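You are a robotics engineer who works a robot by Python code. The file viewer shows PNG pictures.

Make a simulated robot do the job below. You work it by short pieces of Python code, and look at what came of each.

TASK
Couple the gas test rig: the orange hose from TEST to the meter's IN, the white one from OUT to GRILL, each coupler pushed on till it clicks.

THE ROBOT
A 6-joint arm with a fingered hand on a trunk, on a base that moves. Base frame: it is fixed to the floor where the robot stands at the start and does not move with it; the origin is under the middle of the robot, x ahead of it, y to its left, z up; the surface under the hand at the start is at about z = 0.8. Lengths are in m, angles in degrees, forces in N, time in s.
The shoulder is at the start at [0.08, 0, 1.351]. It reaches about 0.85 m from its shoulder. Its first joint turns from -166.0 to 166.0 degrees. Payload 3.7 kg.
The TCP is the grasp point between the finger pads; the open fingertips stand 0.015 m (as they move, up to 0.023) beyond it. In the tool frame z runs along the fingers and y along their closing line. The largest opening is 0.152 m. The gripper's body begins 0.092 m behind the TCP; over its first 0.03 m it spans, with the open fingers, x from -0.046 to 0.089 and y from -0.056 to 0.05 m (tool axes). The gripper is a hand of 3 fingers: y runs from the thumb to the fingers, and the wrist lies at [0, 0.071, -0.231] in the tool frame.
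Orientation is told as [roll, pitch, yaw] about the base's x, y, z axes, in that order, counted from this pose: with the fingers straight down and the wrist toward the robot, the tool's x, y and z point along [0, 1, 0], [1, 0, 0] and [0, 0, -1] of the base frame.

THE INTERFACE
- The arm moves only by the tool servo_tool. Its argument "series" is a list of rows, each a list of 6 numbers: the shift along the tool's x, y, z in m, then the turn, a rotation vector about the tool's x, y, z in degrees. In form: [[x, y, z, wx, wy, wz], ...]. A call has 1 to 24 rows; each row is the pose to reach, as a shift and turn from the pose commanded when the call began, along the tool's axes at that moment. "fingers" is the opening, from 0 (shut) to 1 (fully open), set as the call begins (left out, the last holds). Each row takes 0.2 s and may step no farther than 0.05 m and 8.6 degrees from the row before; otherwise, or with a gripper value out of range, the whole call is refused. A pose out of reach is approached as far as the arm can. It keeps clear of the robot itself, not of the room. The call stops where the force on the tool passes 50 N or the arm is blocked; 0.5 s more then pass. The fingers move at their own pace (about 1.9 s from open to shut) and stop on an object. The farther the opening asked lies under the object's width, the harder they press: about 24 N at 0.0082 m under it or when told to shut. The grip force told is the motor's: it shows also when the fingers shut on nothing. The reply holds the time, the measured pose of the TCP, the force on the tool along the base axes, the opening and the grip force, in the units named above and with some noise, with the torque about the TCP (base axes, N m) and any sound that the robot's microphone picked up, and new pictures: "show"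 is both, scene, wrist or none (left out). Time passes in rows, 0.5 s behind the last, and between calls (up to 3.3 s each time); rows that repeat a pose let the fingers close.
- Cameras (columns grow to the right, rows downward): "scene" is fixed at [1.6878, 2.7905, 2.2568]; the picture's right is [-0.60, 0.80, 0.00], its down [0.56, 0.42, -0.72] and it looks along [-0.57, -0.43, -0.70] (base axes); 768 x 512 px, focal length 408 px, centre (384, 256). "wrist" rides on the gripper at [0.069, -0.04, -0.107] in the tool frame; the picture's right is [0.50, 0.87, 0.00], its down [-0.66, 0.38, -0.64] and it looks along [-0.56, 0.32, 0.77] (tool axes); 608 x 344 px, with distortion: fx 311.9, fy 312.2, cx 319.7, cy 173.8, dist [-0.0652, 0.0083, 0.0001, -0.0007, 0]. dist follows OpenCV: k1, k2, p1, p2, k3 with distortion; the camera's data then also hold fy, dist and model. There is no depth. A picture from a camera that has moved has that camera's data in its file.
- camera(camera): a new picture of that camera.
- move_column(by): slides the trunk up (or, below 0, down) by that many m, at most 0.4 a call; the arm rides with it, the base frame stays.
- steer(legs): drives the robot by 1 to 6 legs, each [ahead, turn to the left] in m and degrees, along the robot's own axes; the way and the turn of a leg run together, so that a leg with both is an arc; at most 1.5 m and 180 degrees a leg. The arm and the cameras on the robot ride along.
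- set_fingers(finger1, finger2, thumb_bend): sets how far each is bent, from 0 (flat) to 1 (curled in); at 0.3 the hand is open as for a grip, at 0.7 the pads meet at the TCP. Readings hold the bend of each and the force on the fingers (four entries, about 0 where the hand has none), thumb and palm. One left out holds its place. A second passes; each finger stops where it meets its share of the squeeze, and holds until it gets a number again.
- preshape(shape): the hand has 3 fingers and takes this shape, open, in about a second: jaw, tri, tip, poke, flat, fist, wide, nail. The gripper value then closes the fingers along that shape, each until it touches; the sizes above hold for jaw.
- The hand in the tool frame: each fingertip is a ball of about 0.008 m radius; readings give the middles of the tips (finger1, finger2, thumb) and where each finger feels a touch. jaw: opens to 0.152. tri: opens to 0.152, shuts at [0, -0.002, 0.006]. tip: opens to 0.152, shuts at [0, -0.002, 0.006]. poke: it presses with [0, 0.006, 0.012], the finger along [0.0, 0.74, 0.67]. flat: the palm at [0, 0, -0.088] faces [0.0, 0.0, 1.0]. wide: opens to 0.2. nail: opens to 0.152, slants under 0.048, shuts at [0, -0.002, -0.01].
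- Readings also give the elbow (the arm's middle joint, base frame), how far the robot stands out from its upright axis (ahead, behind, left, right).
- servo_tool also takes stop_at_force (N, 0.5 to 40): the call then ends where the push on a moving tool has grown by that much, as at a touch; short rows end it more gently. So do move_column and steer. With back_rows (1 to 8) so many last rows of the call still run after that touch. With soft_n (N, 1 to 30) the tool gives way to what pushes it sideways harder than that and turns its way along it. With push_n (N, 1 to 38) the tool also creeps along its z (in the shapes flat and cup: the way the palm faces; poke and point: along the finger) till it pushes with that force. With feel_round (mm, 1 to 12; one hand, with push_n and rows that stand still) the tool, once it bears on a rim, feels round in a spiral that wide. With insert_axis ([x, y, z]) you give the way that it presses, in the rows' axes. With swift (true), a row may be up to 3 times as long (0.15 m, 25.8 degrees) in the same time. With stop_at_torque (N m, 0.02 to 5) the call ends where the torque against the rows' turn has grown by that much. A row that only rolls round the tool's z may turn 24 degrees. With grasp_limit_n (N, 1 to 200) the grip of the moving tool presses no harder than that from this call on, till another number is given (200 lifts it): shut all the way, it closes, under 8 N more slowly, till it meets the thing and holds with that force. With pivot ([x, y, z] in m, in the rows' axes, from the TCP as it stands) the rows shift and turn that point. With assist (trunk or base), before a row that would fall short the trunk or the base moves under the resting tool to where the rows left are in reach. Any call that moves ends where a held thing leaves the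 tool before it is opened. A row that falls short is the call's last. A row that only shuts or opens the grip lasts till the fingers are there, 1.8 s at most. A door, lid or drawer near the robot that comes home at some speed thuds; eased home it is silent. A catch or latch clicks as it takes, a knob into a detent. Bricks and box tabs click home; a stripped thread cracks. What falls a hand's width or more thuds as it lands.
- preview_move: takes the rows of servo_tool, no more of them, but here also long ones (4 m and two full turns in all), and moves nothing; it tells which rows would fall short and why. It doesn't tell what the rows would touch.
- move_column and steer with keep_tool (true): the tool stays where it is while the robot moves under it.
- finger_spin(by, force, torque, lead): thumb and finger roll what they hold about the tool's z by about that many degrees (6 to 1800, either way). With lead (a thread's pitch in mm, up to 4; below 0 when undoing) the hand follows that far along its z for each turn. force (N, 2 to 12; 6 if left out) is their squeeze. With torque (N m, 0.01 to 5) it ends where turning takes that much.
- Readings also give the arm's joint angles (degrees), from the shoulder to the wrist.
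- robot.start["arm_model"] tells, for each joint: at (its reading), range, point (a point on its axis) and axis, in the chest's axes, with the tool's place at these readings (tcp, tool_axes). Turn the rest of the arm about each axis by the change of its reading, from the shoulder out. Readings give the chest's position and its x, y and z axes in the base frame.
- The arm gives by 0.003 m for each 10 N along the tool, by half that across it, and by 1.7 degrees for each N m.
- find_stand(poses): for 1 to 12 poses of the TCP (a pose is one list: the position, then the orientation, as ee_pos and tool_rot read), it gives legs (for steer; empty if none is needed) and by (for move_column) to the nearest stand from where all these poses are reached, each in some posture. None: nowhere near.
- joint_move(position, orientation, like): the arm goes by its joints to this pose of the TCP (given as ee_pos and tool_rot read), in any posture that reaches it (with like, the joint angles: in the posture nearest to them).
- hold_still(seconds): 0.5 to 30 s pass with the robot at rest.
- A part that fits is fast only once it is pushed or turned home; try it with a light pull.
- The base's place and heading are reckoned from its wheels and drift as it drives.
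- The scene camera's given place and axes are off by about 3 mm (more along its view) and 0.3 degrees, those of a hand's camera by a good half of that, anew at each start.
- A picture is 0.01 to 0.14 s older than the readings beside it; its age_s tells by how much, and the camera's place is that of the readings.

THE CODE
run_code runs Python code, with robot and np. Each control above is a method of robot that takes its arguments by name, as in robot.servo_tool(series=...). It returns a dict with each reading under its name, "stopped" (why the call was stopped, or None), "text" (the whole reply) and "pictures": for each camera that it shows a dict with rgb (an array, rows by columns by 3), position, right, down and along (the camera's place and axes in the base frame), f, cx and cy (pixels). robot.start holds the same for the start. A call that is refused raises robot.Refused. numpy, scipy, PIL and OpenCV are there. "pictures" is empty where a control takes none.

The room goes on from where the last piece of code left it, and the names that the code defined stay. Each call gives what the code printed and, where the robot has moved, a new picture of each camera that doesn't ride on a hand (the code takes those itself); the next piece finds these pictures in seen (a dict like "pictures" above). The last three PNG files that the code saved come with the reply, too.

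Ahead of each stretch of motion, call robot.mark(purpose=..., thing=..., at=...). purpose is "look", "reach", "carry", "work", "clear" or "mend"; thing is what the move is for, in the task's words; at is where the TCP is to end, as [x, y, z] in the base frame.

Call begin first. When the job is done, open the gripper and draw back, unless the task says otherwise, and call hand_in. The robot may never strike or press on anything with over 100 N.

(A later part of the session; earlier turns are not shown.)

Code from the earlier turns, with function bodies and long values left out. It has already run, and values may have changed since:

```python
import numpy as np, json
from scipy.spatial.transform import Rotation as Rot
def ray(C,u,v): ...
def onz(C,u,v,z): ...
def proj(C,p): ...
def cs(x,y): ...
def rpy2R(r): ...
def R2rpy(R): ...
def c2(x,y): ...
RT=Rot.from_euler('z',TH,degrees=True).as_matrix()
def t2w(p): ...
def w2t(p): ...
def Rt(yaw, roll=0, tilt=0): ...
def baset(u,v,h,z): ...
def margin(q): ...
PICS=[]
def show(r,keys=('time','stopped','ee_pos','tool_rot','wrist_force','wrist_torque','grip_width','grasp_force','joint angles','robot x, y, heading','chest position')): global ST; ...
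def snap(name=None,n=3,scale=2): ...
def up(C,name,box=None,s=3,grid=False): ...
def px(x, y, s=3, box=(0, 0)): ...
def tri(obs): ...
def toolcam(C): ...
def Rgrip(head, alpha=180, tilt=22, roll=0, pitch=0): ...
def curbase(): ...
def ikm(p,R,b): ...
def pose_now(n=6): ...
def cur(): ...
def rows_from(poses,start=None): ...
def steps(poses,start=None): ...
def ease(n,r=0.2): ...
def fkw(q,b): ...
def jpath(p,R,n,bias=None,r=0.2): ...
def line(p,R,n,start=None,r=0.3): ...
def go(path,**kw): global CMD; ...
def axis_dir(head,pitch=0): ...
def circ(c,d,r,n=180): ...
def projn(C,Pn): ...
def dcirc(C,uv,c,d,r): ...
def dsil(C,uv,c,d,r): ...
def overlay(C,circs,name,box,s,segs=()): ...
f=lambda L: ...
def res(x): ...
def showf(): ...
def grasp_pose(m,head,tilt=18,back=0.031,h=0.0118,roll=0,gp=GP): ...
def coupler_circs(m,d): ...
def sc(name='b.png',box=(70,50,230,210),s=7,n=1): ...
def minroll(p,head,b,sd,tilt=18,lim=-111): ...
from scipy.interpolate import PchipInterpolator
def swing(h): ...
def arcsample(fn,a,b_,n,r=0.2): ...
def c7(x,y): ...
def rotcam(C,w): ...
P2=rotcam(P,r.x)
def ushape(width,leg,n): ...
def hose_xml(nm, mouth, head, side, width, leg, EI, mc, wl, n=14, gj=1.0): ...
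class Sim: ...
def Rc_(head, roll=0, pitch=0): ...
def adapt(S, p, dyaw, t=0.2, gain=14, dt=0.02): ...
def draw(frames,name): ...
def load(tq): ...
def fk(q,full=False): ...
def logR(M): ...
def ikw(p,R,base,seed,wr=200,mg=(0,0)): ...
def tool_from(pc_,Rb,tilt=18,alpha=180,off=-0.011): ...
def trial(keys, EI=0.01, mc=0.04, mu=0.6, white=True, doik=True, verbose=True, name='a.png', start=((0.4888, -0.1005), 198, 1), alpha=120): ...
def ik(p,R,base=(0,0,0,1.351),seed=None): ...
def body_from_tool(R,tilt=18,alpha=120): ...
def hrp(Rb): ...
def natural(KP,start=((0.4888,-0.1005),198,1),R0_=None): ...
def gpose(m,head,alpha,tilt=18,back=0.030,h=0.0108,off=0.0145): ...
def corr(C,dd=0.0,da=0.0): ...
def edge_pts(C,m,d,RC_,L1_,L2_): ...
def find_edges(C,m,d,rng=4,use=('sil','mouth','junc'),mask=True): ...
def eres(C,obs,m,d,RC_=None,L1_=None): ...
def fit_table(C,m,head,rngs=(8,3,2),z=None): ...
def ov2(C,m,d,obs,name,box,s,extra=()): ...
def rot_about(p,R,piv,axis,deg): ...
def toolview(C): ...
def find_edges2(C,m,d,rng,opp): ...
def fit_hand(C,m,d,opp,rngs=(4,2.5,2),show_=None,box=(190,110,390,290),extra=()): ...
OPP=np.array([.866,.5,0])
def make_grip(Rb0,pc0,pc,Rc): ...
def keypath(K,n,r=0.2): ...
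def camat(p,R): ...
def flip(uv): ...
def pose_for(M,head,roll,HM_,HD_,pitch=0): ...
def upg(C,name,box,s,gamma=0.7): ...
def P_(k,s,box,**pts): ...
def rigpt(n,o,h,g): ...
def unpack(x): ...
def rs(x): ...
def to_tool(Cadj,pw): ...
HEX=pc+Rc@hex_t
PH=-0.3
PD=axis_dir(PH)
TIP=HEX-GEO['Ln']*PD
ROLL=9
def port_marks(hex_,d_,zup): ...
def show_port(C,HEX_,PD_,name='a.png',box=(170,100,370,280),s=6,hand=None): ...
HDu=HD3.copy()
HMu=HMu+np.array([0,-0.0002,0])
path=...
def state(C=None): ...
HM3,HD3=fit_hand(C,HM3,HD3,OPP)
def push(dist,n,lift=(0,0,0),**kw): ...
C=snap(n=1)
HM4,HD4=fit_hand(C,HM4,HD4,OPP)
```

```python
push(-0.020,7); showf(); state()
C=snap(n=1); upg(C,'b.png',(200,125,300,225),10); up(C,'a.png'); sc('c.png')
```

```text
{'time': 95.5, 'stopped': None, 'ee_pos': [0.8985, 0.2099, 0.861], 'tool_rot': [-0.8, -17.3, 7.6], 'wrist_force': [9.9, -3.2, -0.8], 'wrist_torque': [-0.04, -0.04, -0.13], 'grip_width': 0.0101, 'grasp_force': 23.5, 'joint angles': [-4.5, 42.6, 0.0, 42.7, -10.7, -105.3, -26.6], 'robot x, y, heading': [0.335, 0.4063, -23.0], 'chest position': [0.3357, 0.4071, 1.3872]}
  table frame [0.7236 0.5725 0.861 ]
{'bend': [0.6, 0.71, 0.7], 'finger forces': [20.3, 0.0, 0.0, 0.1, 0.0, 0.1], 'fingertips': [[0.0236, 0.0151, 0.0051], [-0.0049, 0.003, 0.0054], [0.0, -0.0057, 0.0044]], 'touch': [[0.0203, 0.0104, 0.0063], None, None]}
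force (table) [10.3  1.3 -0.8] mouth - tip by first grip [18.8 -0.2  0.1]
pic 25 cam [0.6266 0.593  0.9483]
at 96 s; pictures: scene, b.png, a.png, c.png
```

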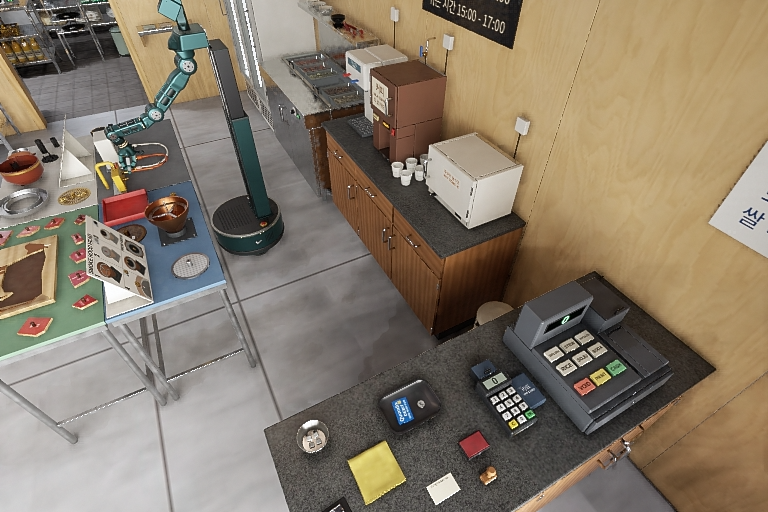

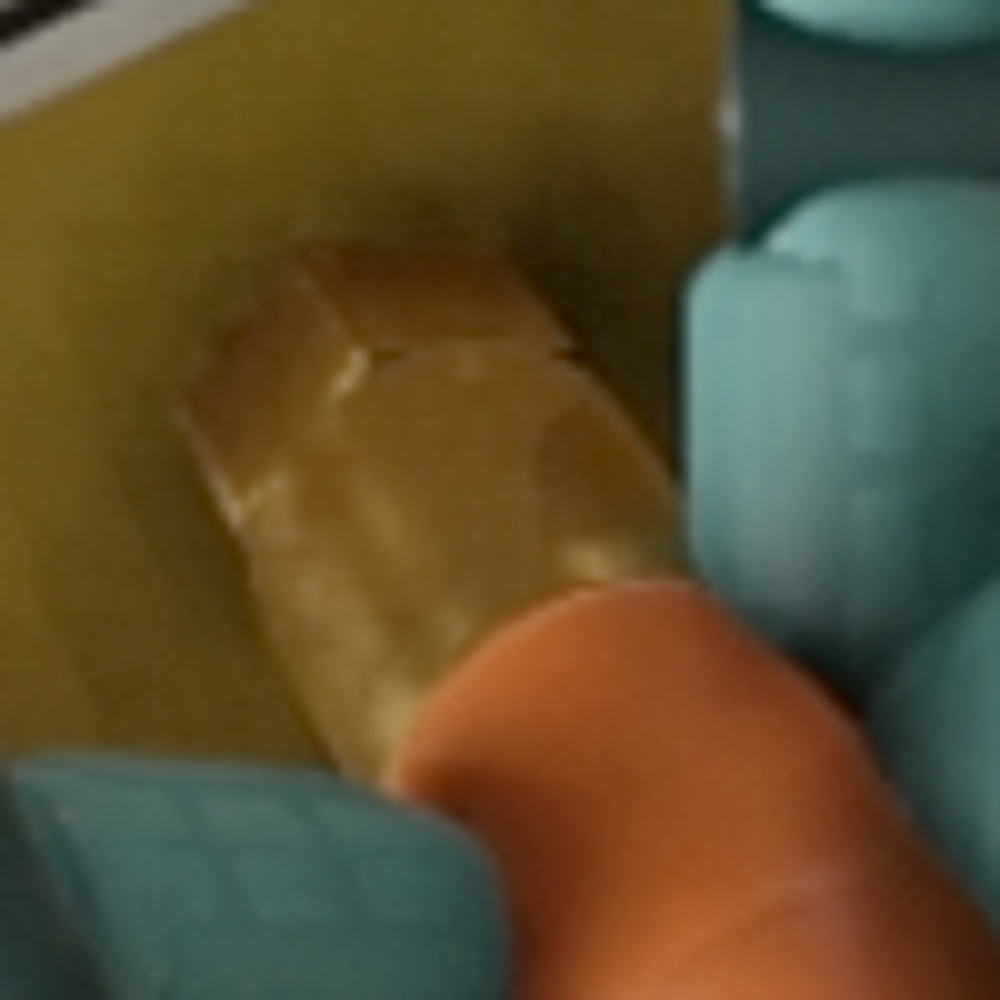

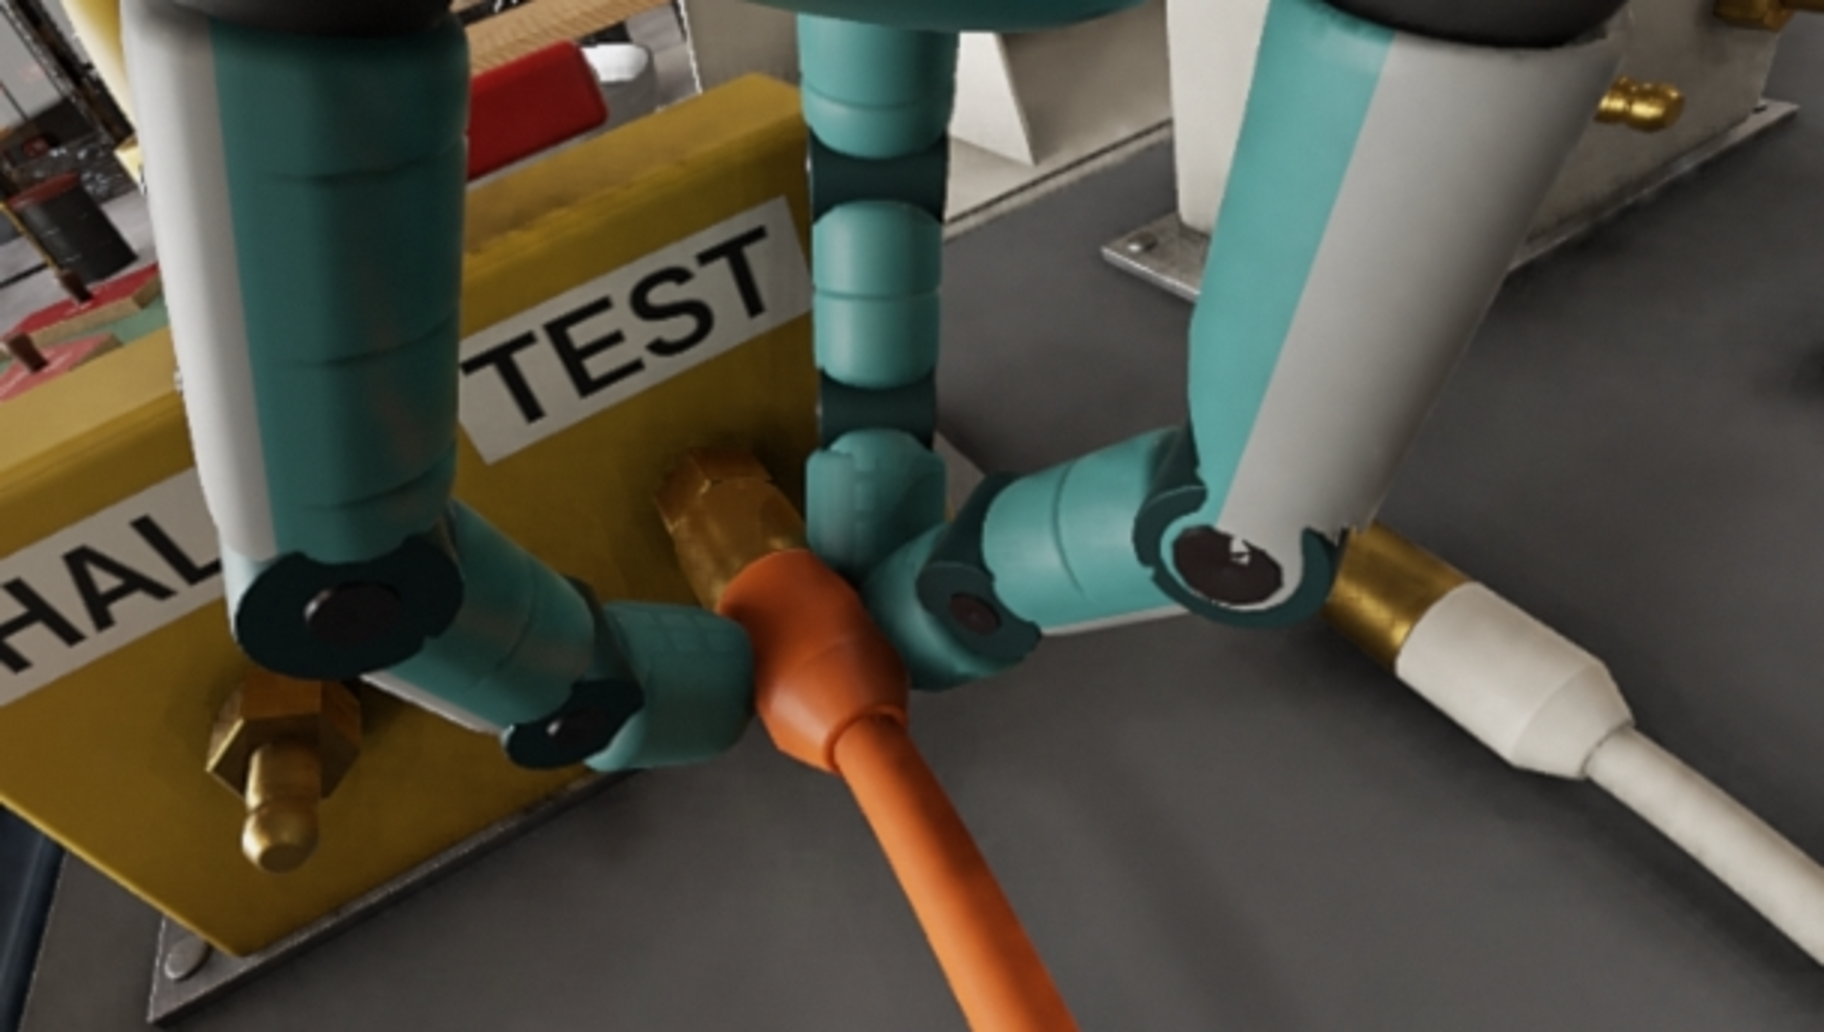

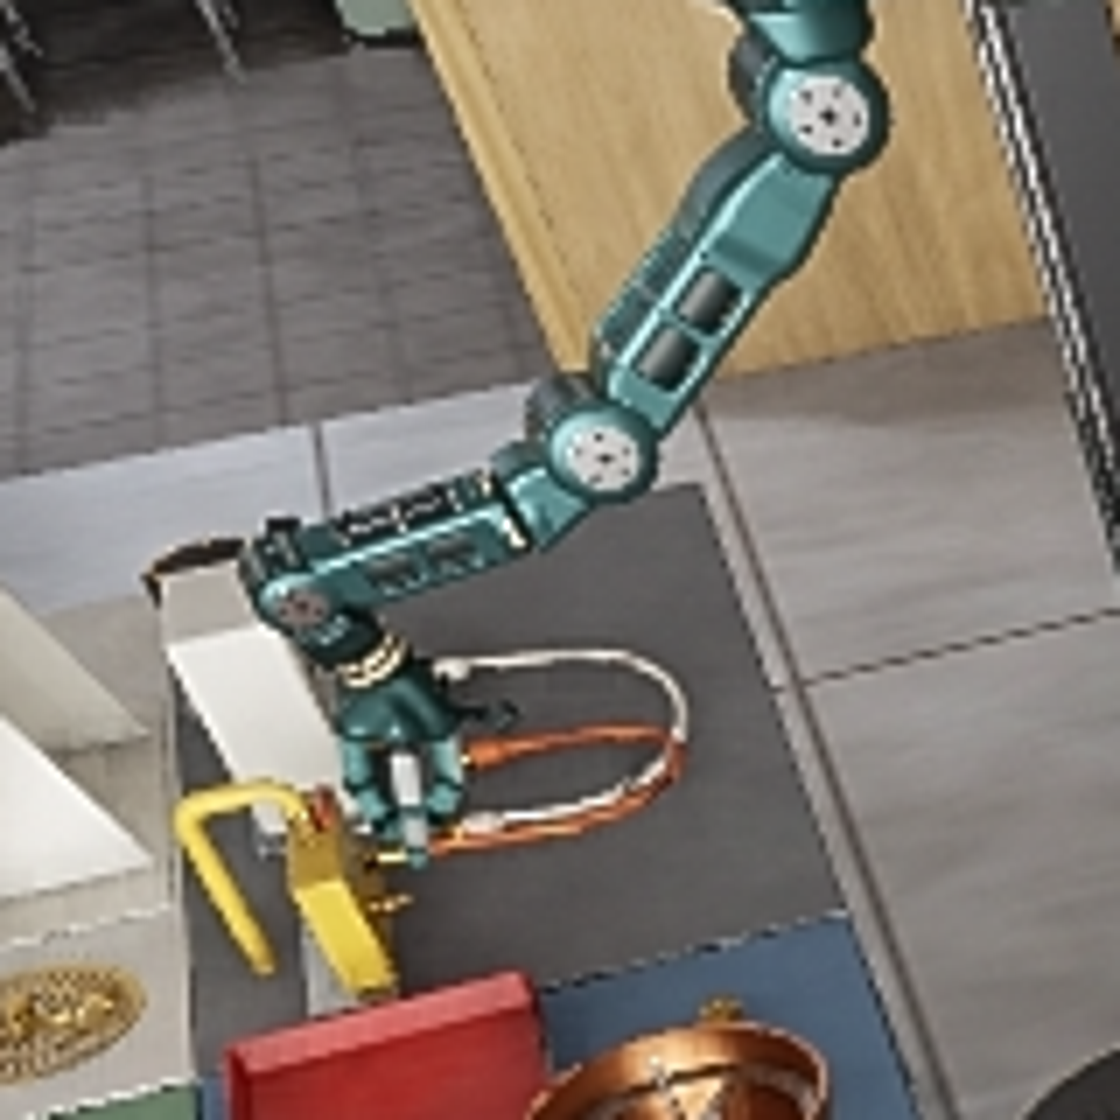

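```python
TESTHEX=HEX.copy()
robot.mark(purpose='clear',thing='orange coupler on TEST',at=t2w([0.67,0.52,0.93]).tolist())
push(0.0065,2); state()
show(robot.set_fingers(finger1=0.54,finger2=0.69,thumb_bend=0.68)); showf(); state()
Pn=robot.camera(camera='scene')['pictures']['scene']
print([w2t(onz(P2,*c7(*a),0.811)) for a in ((460,760),(508,745),(440,838),(508,820))])
pc,Rc=cur()
def via(poses,n,r=0.2):
    ts=np.arange(len(poses)); fp=PchipInterpolator(ts,np.array([p for p,R in poses])); R0_=poses[0][1]
    fr=PchipInterpolator(ts,np.array([Rot.from_matrix(R@R0_.T).as_rotvec() for p,R in poses]))
    return arcsample(lambda t:(fp(t),Rot.from_rotvec(fr(t)).as_matrix()@R0_),0,len(poses)-1,n,r)
def chk(path):
    sd=ST['joint angles']; b=curbase(); o=[]
    for p,R in path:
        q,e_=ik(p,R,b,sd); sd=q; o.append((round(q[3]),round(q[5]),round(e_)))
    print(steps(path),o)
Rv=lambda yaw,pitch:Rot.from_euler('z',yaw,degrees=True).as_matrix()@Rot.from_rotvec(t2w([0,-1,0])*np.radians(pitch)).as_matrix()@Rc
path=via([(pc,Rc),(pc+t2w([-0.006,0.002,0.022]),Rv(0,7)),(pc+t2w([-0.03,-0.01,0.05]),Rv(15,14)),(t2w([0.665,0.50,0.93]),Rgrip(0,180,24,6))],12); chk(path)
```

```text
{'time': 96.3, 'stopped': None, 'ee_pos': [0.8986, 0.2099, 0.8608], 'tool_rot': [-0.5, -17.0, 7.6], 'wrist_force': [2.9, 0.9, 0.2], 'wrist_torque': [-0.01, -0.04, -0.04], 'grip_width': 0.0101, 'grasp_force': 23.9, 'joint angles': [-4.4, 44.3, 0.0, 38.9, -10.6, -103.7, -26.5], 'robot x, y, heading': [0.3347, 0.4064, -22.9], 'chest position': [0.3317, 0.4081, 1.3862]}
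  table frame [0.7237 0.5725 0.8608]
force (table) [2.2 2.  0.2] mouth - tip by first grip [18.9 -0.1 -0.2]
{'time': 97.1, 'stopped': None, 'ee_pos': [0.8965, 0.2086, 0.8593], 'tool_rot': [-0.5, -16.7, 7.7], 'wrist_force': [0.4, 0.4, 0.7], 'wrist_torque': [0.0, 0.02, -0.01], 'grip_width': 0.0321, 'grasp_force': 0.1, 'joint angles': [-4.4, 44.2, 0.0, 38.9, -10.7, -103.9, -26.7], 'robot x, y, heading': [0.3348, 0.4063, -22.9], 'chest position': [0.3344, 0.408, 1.3856]}
  table frame [0.7224 0.5705 0.8593]
{'bend': [0.53, 0.69, 0.68], 'finger forces': [0.0, 0.0, 0.0, 0.0, 0.0, 0.0], 'fingertips': [[0.0351, 0.0195, 0.0051], [-0.0089, 0.0048, 0.0065], [-0.0002, -0.0114, 0.0065]]}
force (table) [0.9 0.4 0.6] mouth - tip by first grip [17.5 -2.1 -1.9]
[array([0.6869, 0.3487, 0.811 ]), array([0.6437, 0.3418, 0.811 ]), array([0.7152, 0.4859, 0.811 ]), array([0.6569, 0.4838, 0.811 ])]
(np.float64(0.017771588513727007), np.float64(6.758889148759503)) [(48, -107, 0), (63, -111, 0), (76, -112, 0), (83, -112, 0), (88, -112, 0), (91, -111, 0), (94, -109, 0), (96, -107, 0), (98, -104, 0), (101, -100, 0), (102, -97, 0), (103, -96, 0)]
at 97 s; pictures: scene
```

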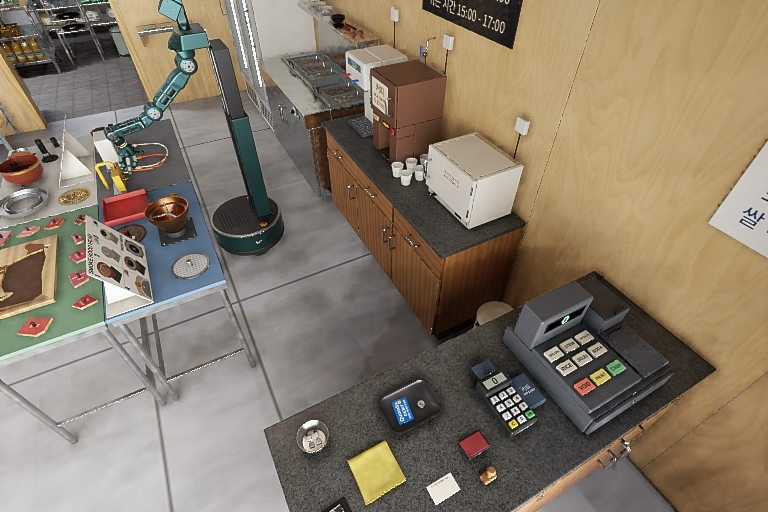

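```python
OR2=dict(m=t2w([0.692,0.35,0.811]),head=6)
pg,Rg=gpose(OR2['m'],6,180,off=0.0165)
ph=pg+t2w([-0.01,0,0.07])
robot.mark(purpose='reach',thing='other orange coupler',at=pg.tolist())
path=via([(pc,Rc),(pc+t2w([-0.006,0.002,0.022]),Rv(0,7)),(pc+t2w([-0.03,-0.012,0.05]),Rv(15,14)),(t2w([0.66,0.47,0.925]),Rgrip(-10,180,23,5)),(ph,Rg)],18,r=0.25); chk(path)
pv=robot.preview_move(series=rows_from(path))['text']; print(pv)
if pv.startswith('every row'):
    go(path); C=snap(n=1); up(C,'a.png'); sc()
```

```text
(np.float64(0.030252910958797674), np.float64(6.059171903262928)) [(44, -106, 0), (53, -109, 0), (64, -111, 0), (73, -112, 0), (81, -112, 0), (86, -112, 0), (89, -112, 0), (92, -111, 0), (94, -110, 0), (96, -107, 0), (98, -105, 0), (100, -101, 0), (101, -96, 0), (100, -90, 0), (98, -85, 0), (96, -82, 0), (95, -79, 0), (94, -79, 0)]
every row is in reach
fingertips at the last pose, as now bent (base frame): [[0.719, 0.083, 0.873], [0.754, 0.055, 0.886], [0.74, 0.042, 0.883]]
{'time': 101.1, 'stopped': None, 'ee_pos': [0.7412, 0.0543, 0.8887], 'tool_rot': [-18.0, -0.3, 70.9], 'wrist_force': [-0.2, 0.4, 0.2], 'wrist_torque': [0.01, 0.01, 0.0], 'grip_width': 0.0306, 'grasp_force': 0.2, 'joint angles': [15.8, 13.2, 0.0, 94.2, -32.3, -78.5, -104.6], 'robot x, y, heading': [0.3348, 0.4063, -22.9], 'chest position': [0.334, 0.4078, 1.3857]}
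  table frame [0.6475 0.3647 0.8887]
pic 26 cam [0.5532 0.3142 0.9668]
at 101 s; pictures: scene, a.png, b.png
```

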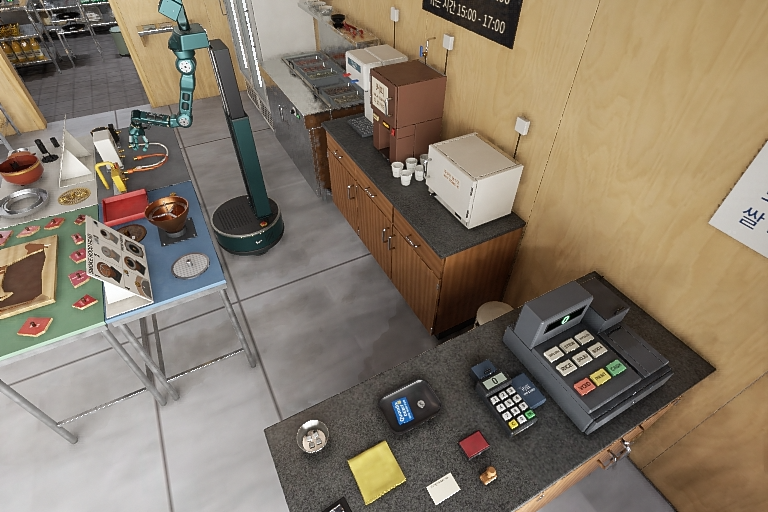

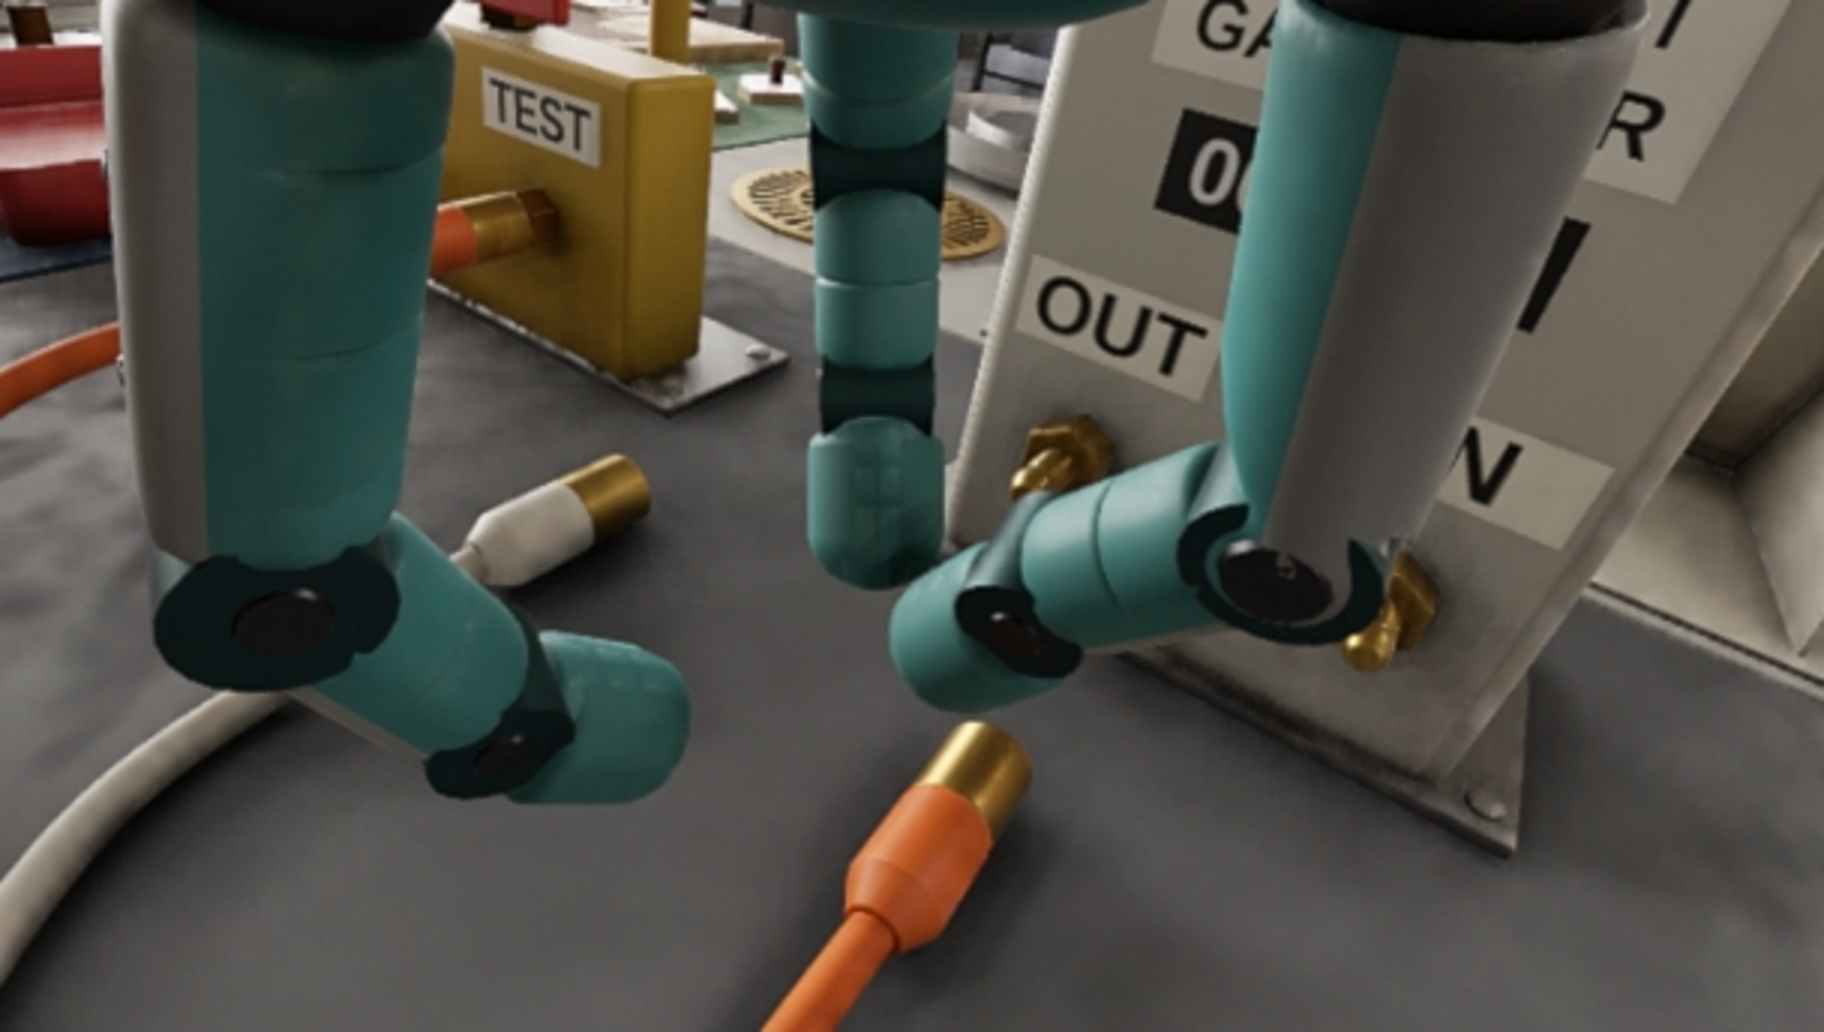

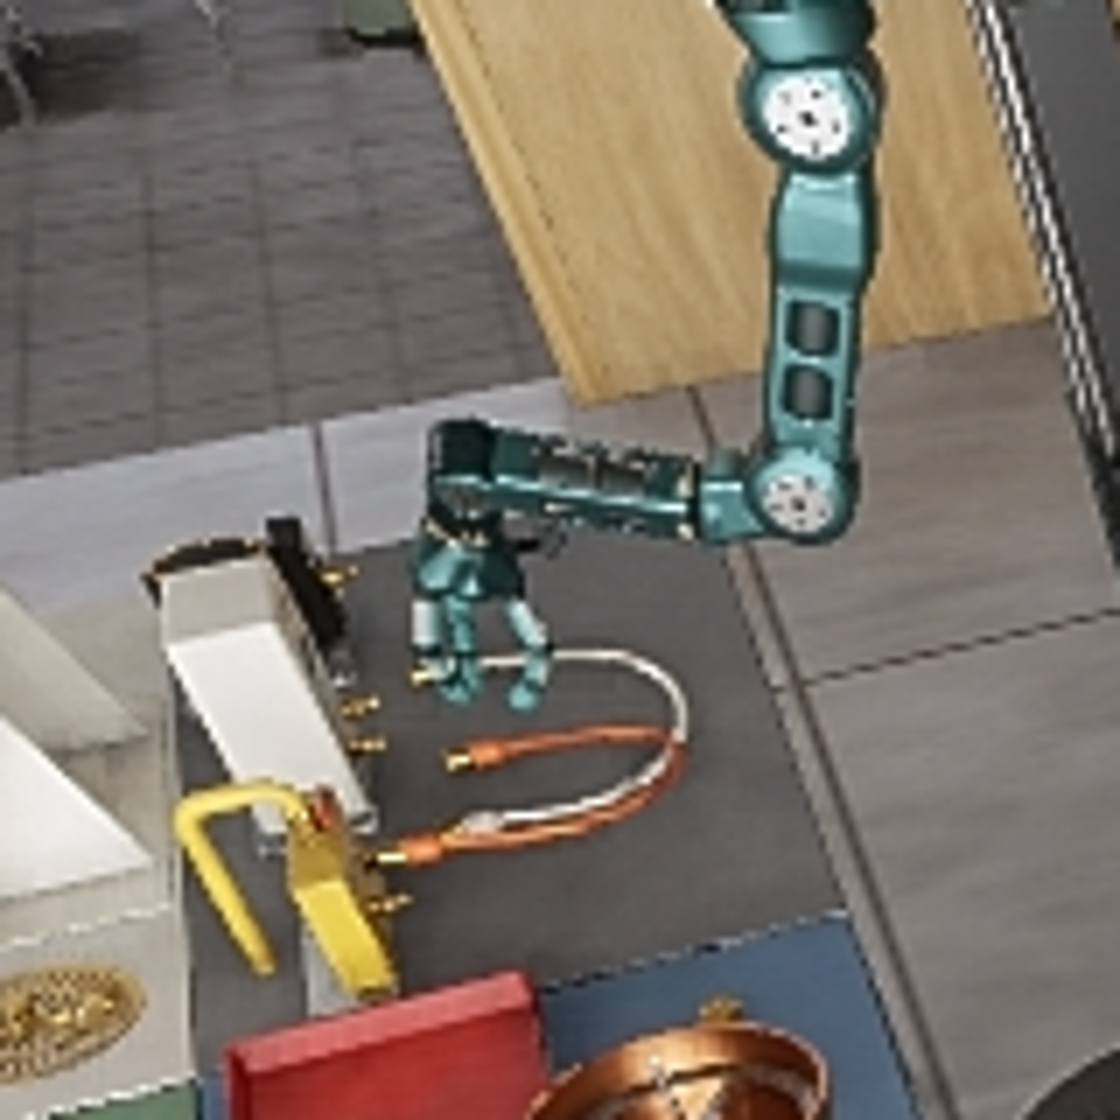

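```python
C=corr(PICS[26]); m0=onz(C,*px(985,757),0.811); m1=onz(C,*px(878,922),0.811); dd_=w2t(m0-m1); print(w2t(m0),np.degrees(np.arctan2(dd_[1],dd_[0])))
mm,hh,obs=fit_table(C,m0,np.degrees(np.arctan2(dd_[1],dd_[0]))); ov2(C,mm,axis_dir(hh),obs,'b.png',(250,220,380,344),8)
OR2=dict(m=mm,head=hh,d=axis_dir(hh))
pg,Rg=gpose(mm,hh,180,back=0.032,h=0.0093,off=0.0165); print(w2t(pg))
robot.mark(purpose='reach',thing='other orange coupler',at=pg.tolist())
show(robot.set_fingers(finger1=0.70,finger2=0.70,thumb_bend=0.51)); showf()
go(line(pg+[0,0,0.02],Rg,5)); showf()
C=snap(n=1); mm2,hh2,obs=fit_table(corr(C),mm,hh,rngs=(5,3,2)); ov2(corr(C),mm2,axis_dir(hh2),obs,'a.png',(150,20,608,344),3)
```

```text
[0.6969 0.3542 0.811 ] 4.63029706347475
fit [0.6967 0.3531 3.3529] n 47 rms 0.48
[0.6617 0.3676 0.8165]
{'time': 102.2, 'stopped': None, 'ee_pos': [0.7414, 0.0545, 0.889], 'tool_rot': [-18.0, -0.2, 70.8], 'wrist_force': [-0.1, -0.2, 0.3], 'wrist_torque': [0.02, 0.02, 0.0], 'grip_width': 0.0367, 'grasp_force': 0.1, 'joint angles': [15.7, 13.2, 0.0, 94.2, -32.4, -78.6, -104.5], 'robot x, y, heading': [0.3349, 0.4063, -22.9], 'chest position': [0.3341, 0.4079, 1.3857]}
  table frame [0.6476 0.365  0.889 ]
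{'bend': [0.67, 0.7, 0.51], 'finger forces': [0.0, 0.0, 0.0, 0.0, 0.0, 0.0], 'fingertips': [[0.0108, 0.0073, 0.0081], [-0.0076, 0.0045, 0.0052], [0.0002, -0.0436, 0.0058]]}
{'time': 103.6, 'stopped': None, 'ee_pos': [0.7567, 0.0498, 0.8375], 'tool_rot': [-18.1, 0.1, 67.9], 'wrist_force': [1.0, -0.5, -0.7], 'wrist_torque': [-0.03, -0.02, -0.01], 'grip_width': 0.0343, 'grasp_force': 0.0, 'joint angles': [14.0, 15.6, 0.0, 79.4, -36.5, -70.7, -93.5], 'robot x, y, heading': [0.3349, 0.4063, -22.9], 'chest position': [0.3342, 0.4078, 1.3857]}
  table frame [0.6635 0.3672 0.8375]
{'bend': [0.69, 0.7, 0.51], 'finger forces': [0.0, 0.0, 0.0, 0.0, 0.0, 0.1], 'fingertips': [[0.0084, 0.0044, 0.0073], [-0.0087, 0.0042, 0.0062], [0.0002, -0.0436, 0.0058]]}
pic 27 cam [0.5669 0.3206 0.9164]
fit [0.6971 0.3525 3.862 ] n 46 rms 0.4
at 104 s; pictures: scene, b.png, a.png
```

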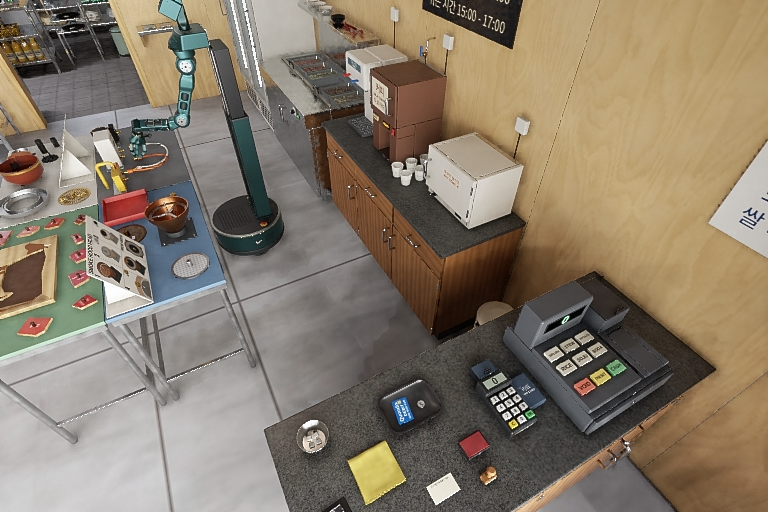

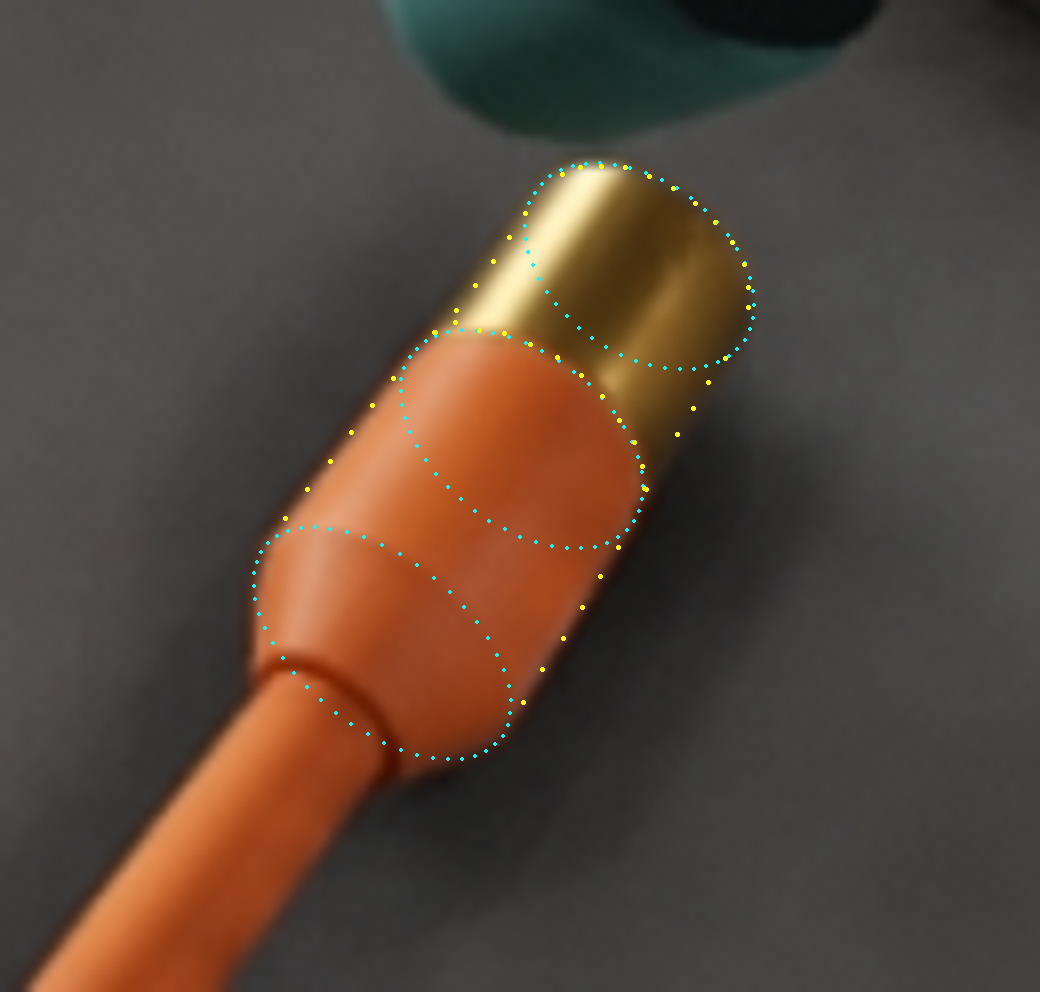

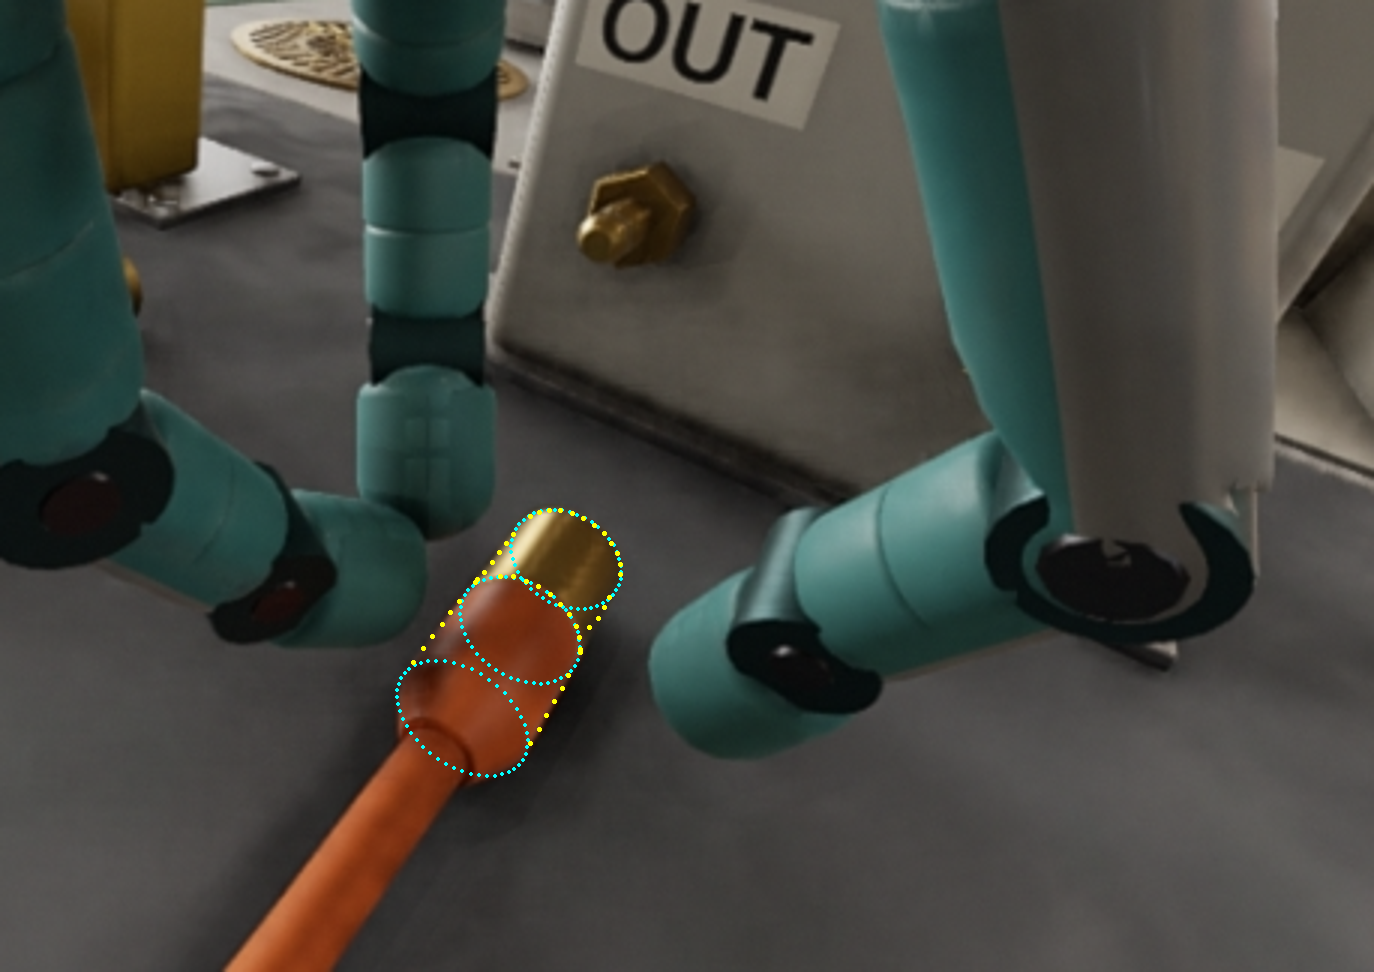

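```python
OR2=dict(m=mm2,head=hh2,d=axis_dir(hh2))
pg,Rg=gpose(mm2,hh2,180,back=0.0325,h=0.009,off=0.016)
go(line(pg,Rg,6),stop_at_force=2.5); showf()
show(robot.servo_tool(series=[[0]*6],fingers=0)); showf()
C=snap(n=1); pc,Rc=cur(); OPP=np.array([0,-1.,0])
mm3,hh3,obs=fit_table(corr(C),mm2,hh2,rngs=(8,3,2))
HM,HD=fit_hand(C,Rc.T@(mm3-pc),Rc.T@axis_dir(hh3),OPP,show_='a.png',box=(220,100,420,280)); print(w2t(pc+Rc@HM),RT.T@Rc@HD,'centre',HM-0.032*HD); up(C,'b.png');
```

```text
{'time': 105.5, 'stopped': "stopped in row 6: the force on the tool changed by as much as was asked; the commanded pose now lies on the row's line, as far along as the tool got", 'ee_pos': [0.7538, 0.0496, 0.8171], 'tool_rot': [-18.1, 0.1, 68.7], 'wrist_force': [0.4, 0.7, 0.9], 'wrist_torque': [-0.01, -0.01, 0.01], 'grip_width': 0.0335, 'grasp_force': 0.9, 'joint angles': [14.6, 15.2, 0.0, 75.8, -37.0, -66.7, -92.1], 'robot x, y, heading': [0.3349, 0.4063, -22.9], 'chest position': [0.3339, 0.408, 1.3856]}
  table frame [0.6609 0.3658 0.8171]
{'bend': [0.7, 0.7, 0.51], 'finger forces': [1.4, 0.0, 0.0, 0.0, 0.0, 0.0], 'fingertips': [[0.0069, 0.0032, 0.0062], [-0.008, 0.0052, 0.006], [0.0002, -0.0436, 0.0058]], 'touch': [[0.0037, 0.0022, 0.0105], None, None]}
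{'time': 106.1, 'stopped': None, 'ee_pos': [0.7541, 0.0495, 0.8186], 'tool_rot': [-18.1, 0.1, 68.8], 'wrist_force': [0.3, -0.6, 2.0], 'wrist_torque': [-0.01, -0.02, 0.02], 'grip_width': 0.0283, 'grasp_force': 0.1, 'joint angles': [14.6, 15.2, 0.0, 75.9, -36.9, -66.8, -92.1], 'robot x, y, heading': [0.3348, 0.4063, -22.9], 'chest position': [0.3331, 0.408, 1.3868]}
  table frame [0.6613 0.3659 0.8186]
{'bend': [0.7, 0.69, 0.53], 'finger forces': [0.0, 0.0, 0.0, 0.0, 0.0, 0.0], 'fingertips': [[0.0062, 0.0043, 0.0064], [-0.0072, 0.0035, 0.0077], [0.0002, -0.0391, 0.0061]]}
pic 28 cam [0.5645 0.3197 0.8984]
fit [0.6984 0.3518 1.9557] n 41 rms 0.37
in hand: mouth [-0.0355 -0.0164  0.0218] dir [-0.9558 -0.0531  0.2893] n 44 med 0.11 moved [-3.6  0.2  3.3] turned [-1.   1.3]
[0.7028 0.3523 0.8089] [0.9996 0.0167 0.022 ] centre [-0.0049 -0.0147  0.0126]
at 106 s; pictures: scene, a.png, b.png
```

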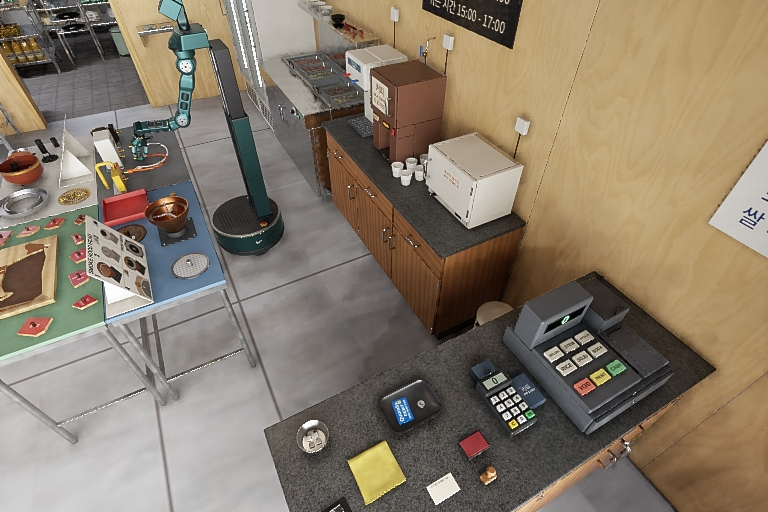

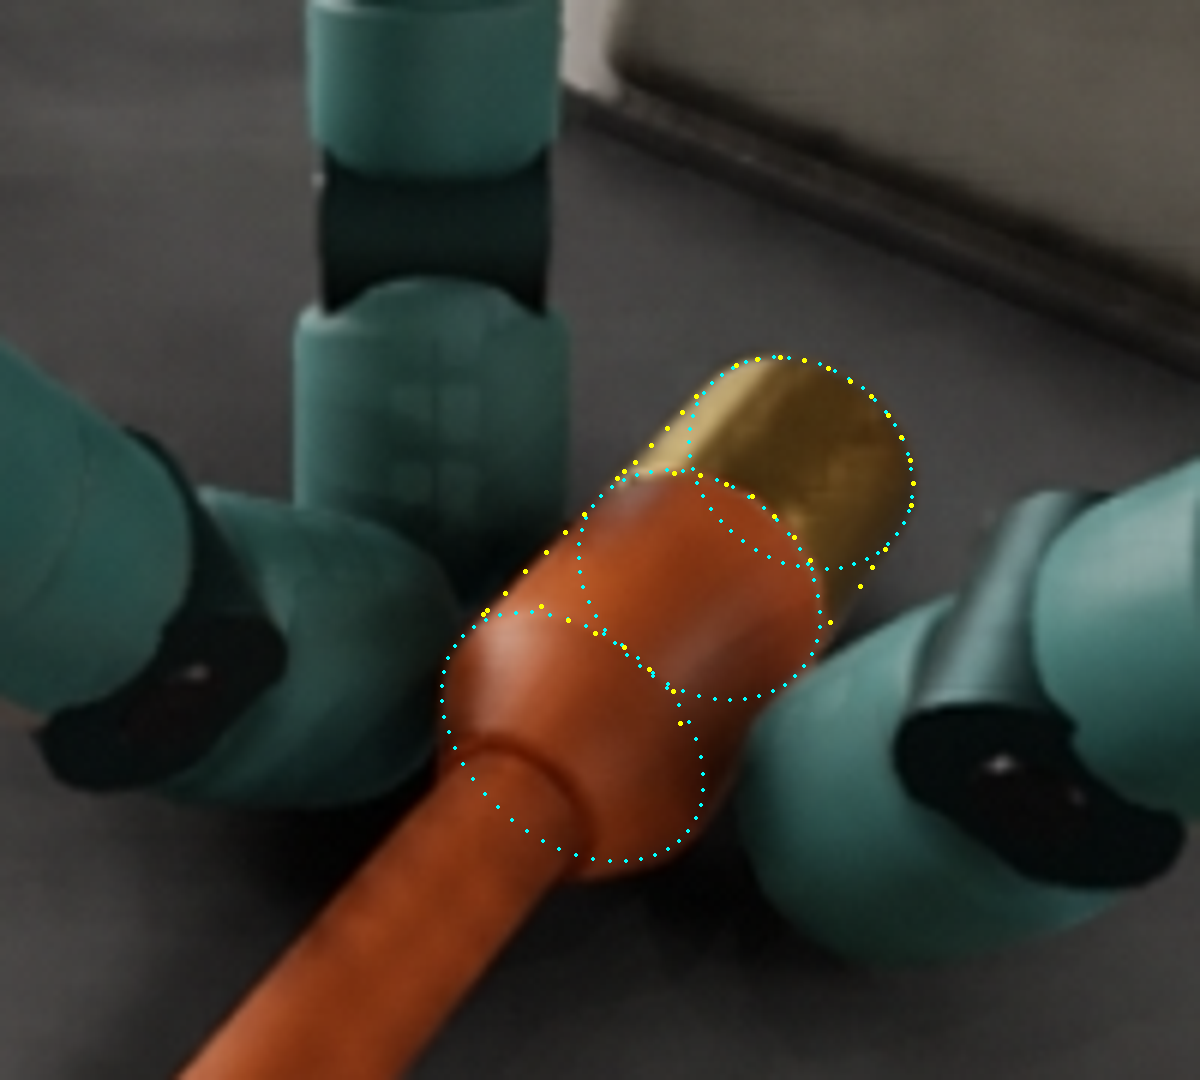

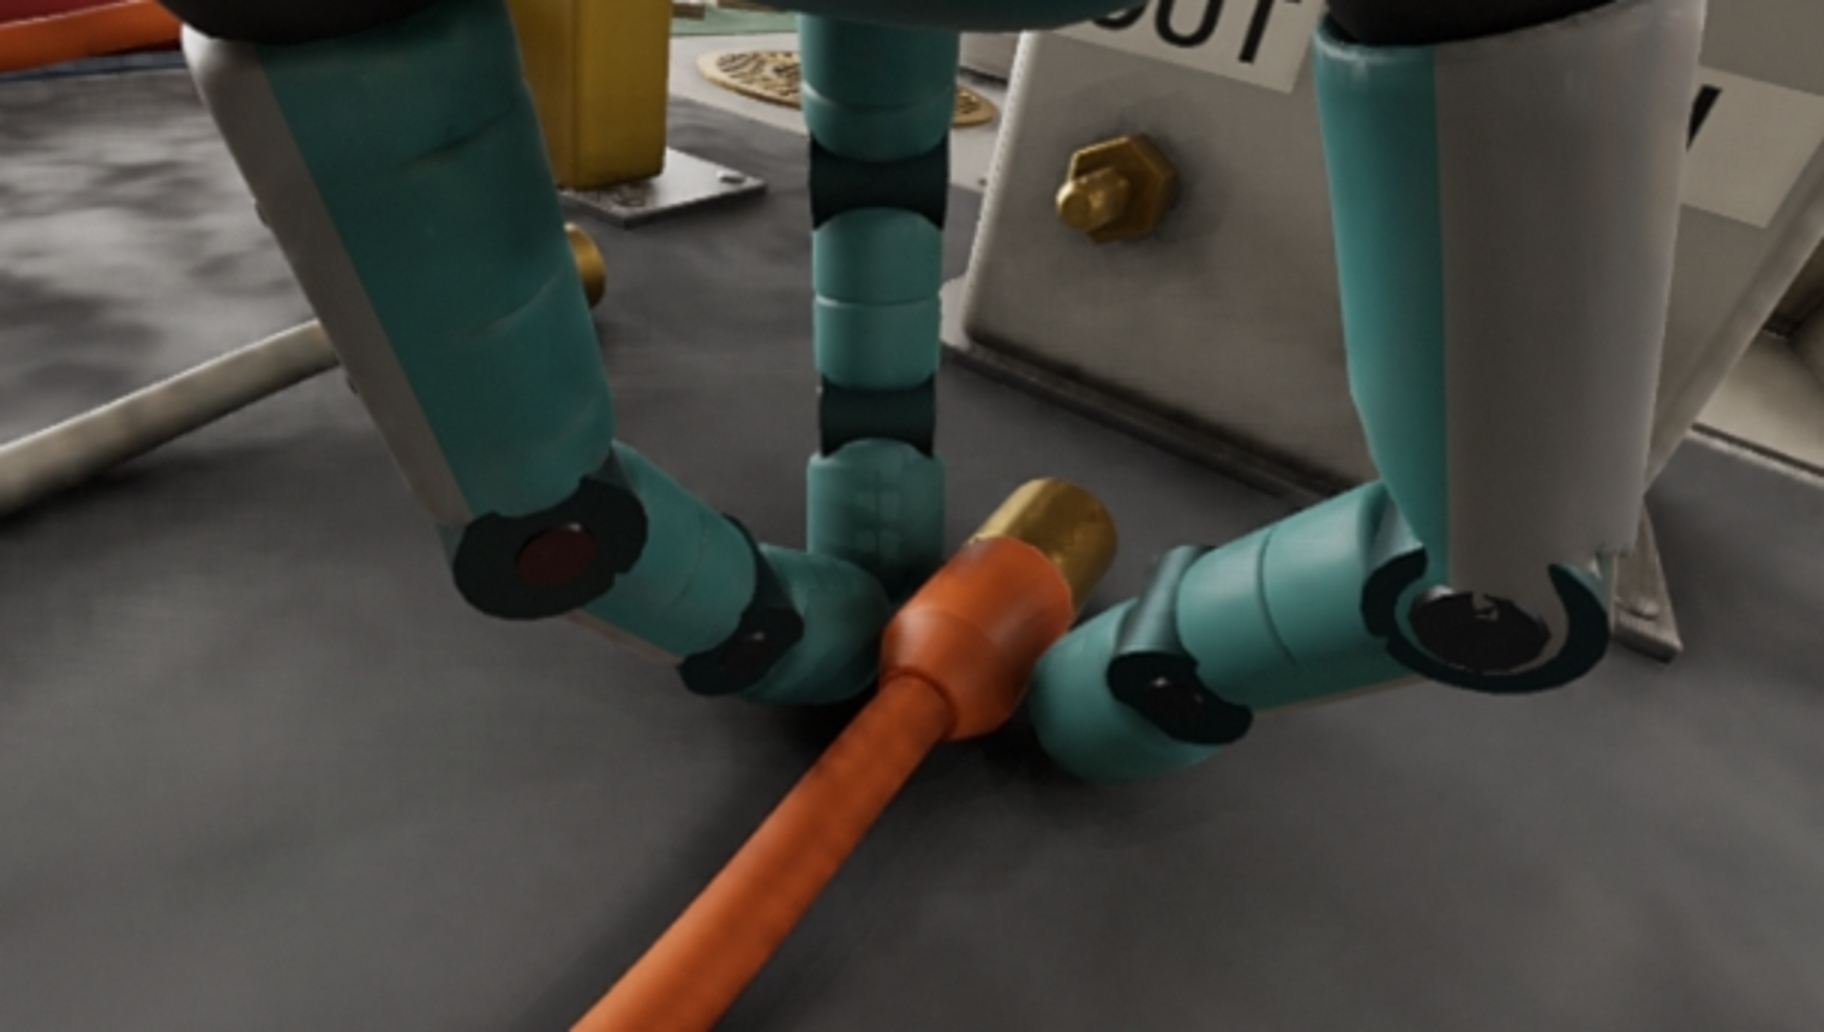

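```python
show(robot.hold_still(seconds=0.6)); showf(); print(ST.get('mean force'))
C=snap(n=1); pc,Rc=cur()
HM,HD=fit_hand(C,HM,HD,OPP,rngs=(8,4,2),show_='a.png',box=(220,100,420,280)); print(w2t(pc+Rc@HM),RT.T@Rc@HD,'centre',HM-0.032*HD)
```

```text
{'time': 107.1, 'stopped': None, 'ee_pos': [0.7532, 0.0493, 0.8176], 'tool_rot': [-18.1, 0.1, 68.8], 'wrist_force': [-0.1, 0.1, 1.2], 'wrist_torque': [-0.01, -0.02, 0.01], 'grip_width': 0.0206, 'grasp_force': 17.2, 'joint angles': [14.6, 15.2, 0.0, 75.8, -37.0, -66.7, -92.1], 'robot x, y, heading': [0.3349, 0.4063, -22.9], 'chest position': [0.332, 0.4075, 1.3876]}
  table frame [0.6605 0.3653 0.8176]
{'bend': [0.71, 0.71, 0.58], 'finger forces': [0.0, 0.1, 0.1, 0.1, 13.6, 0.0], 'fingertips': [[0.0045, 0.0036, 0.0067], [-0.0051, 0.0029, 0.0077], [0.0005, -0.0288, 0.0047]], 'touch': [None, None, [0.0, -0.0228, 0.005]]}
[-0.29, 0.16, 1.22]
pic 29 cam [0.5647 0.3203 0.8965]
in hand: mouth [-0.0347 -0.014   0.0198] dir [-0.9559 -0.0329  0.2918] n 45 med 0.13 moved [ 0.8  2.5 -2. ] turned [ 1.2 -0.2]
[0.7006 0.3541 0.8096] [0.9991 0.0369 0.0196] centre [-0.0041 -0.0129  0.0105]
at 107 s; pictures: scene, a.png
```

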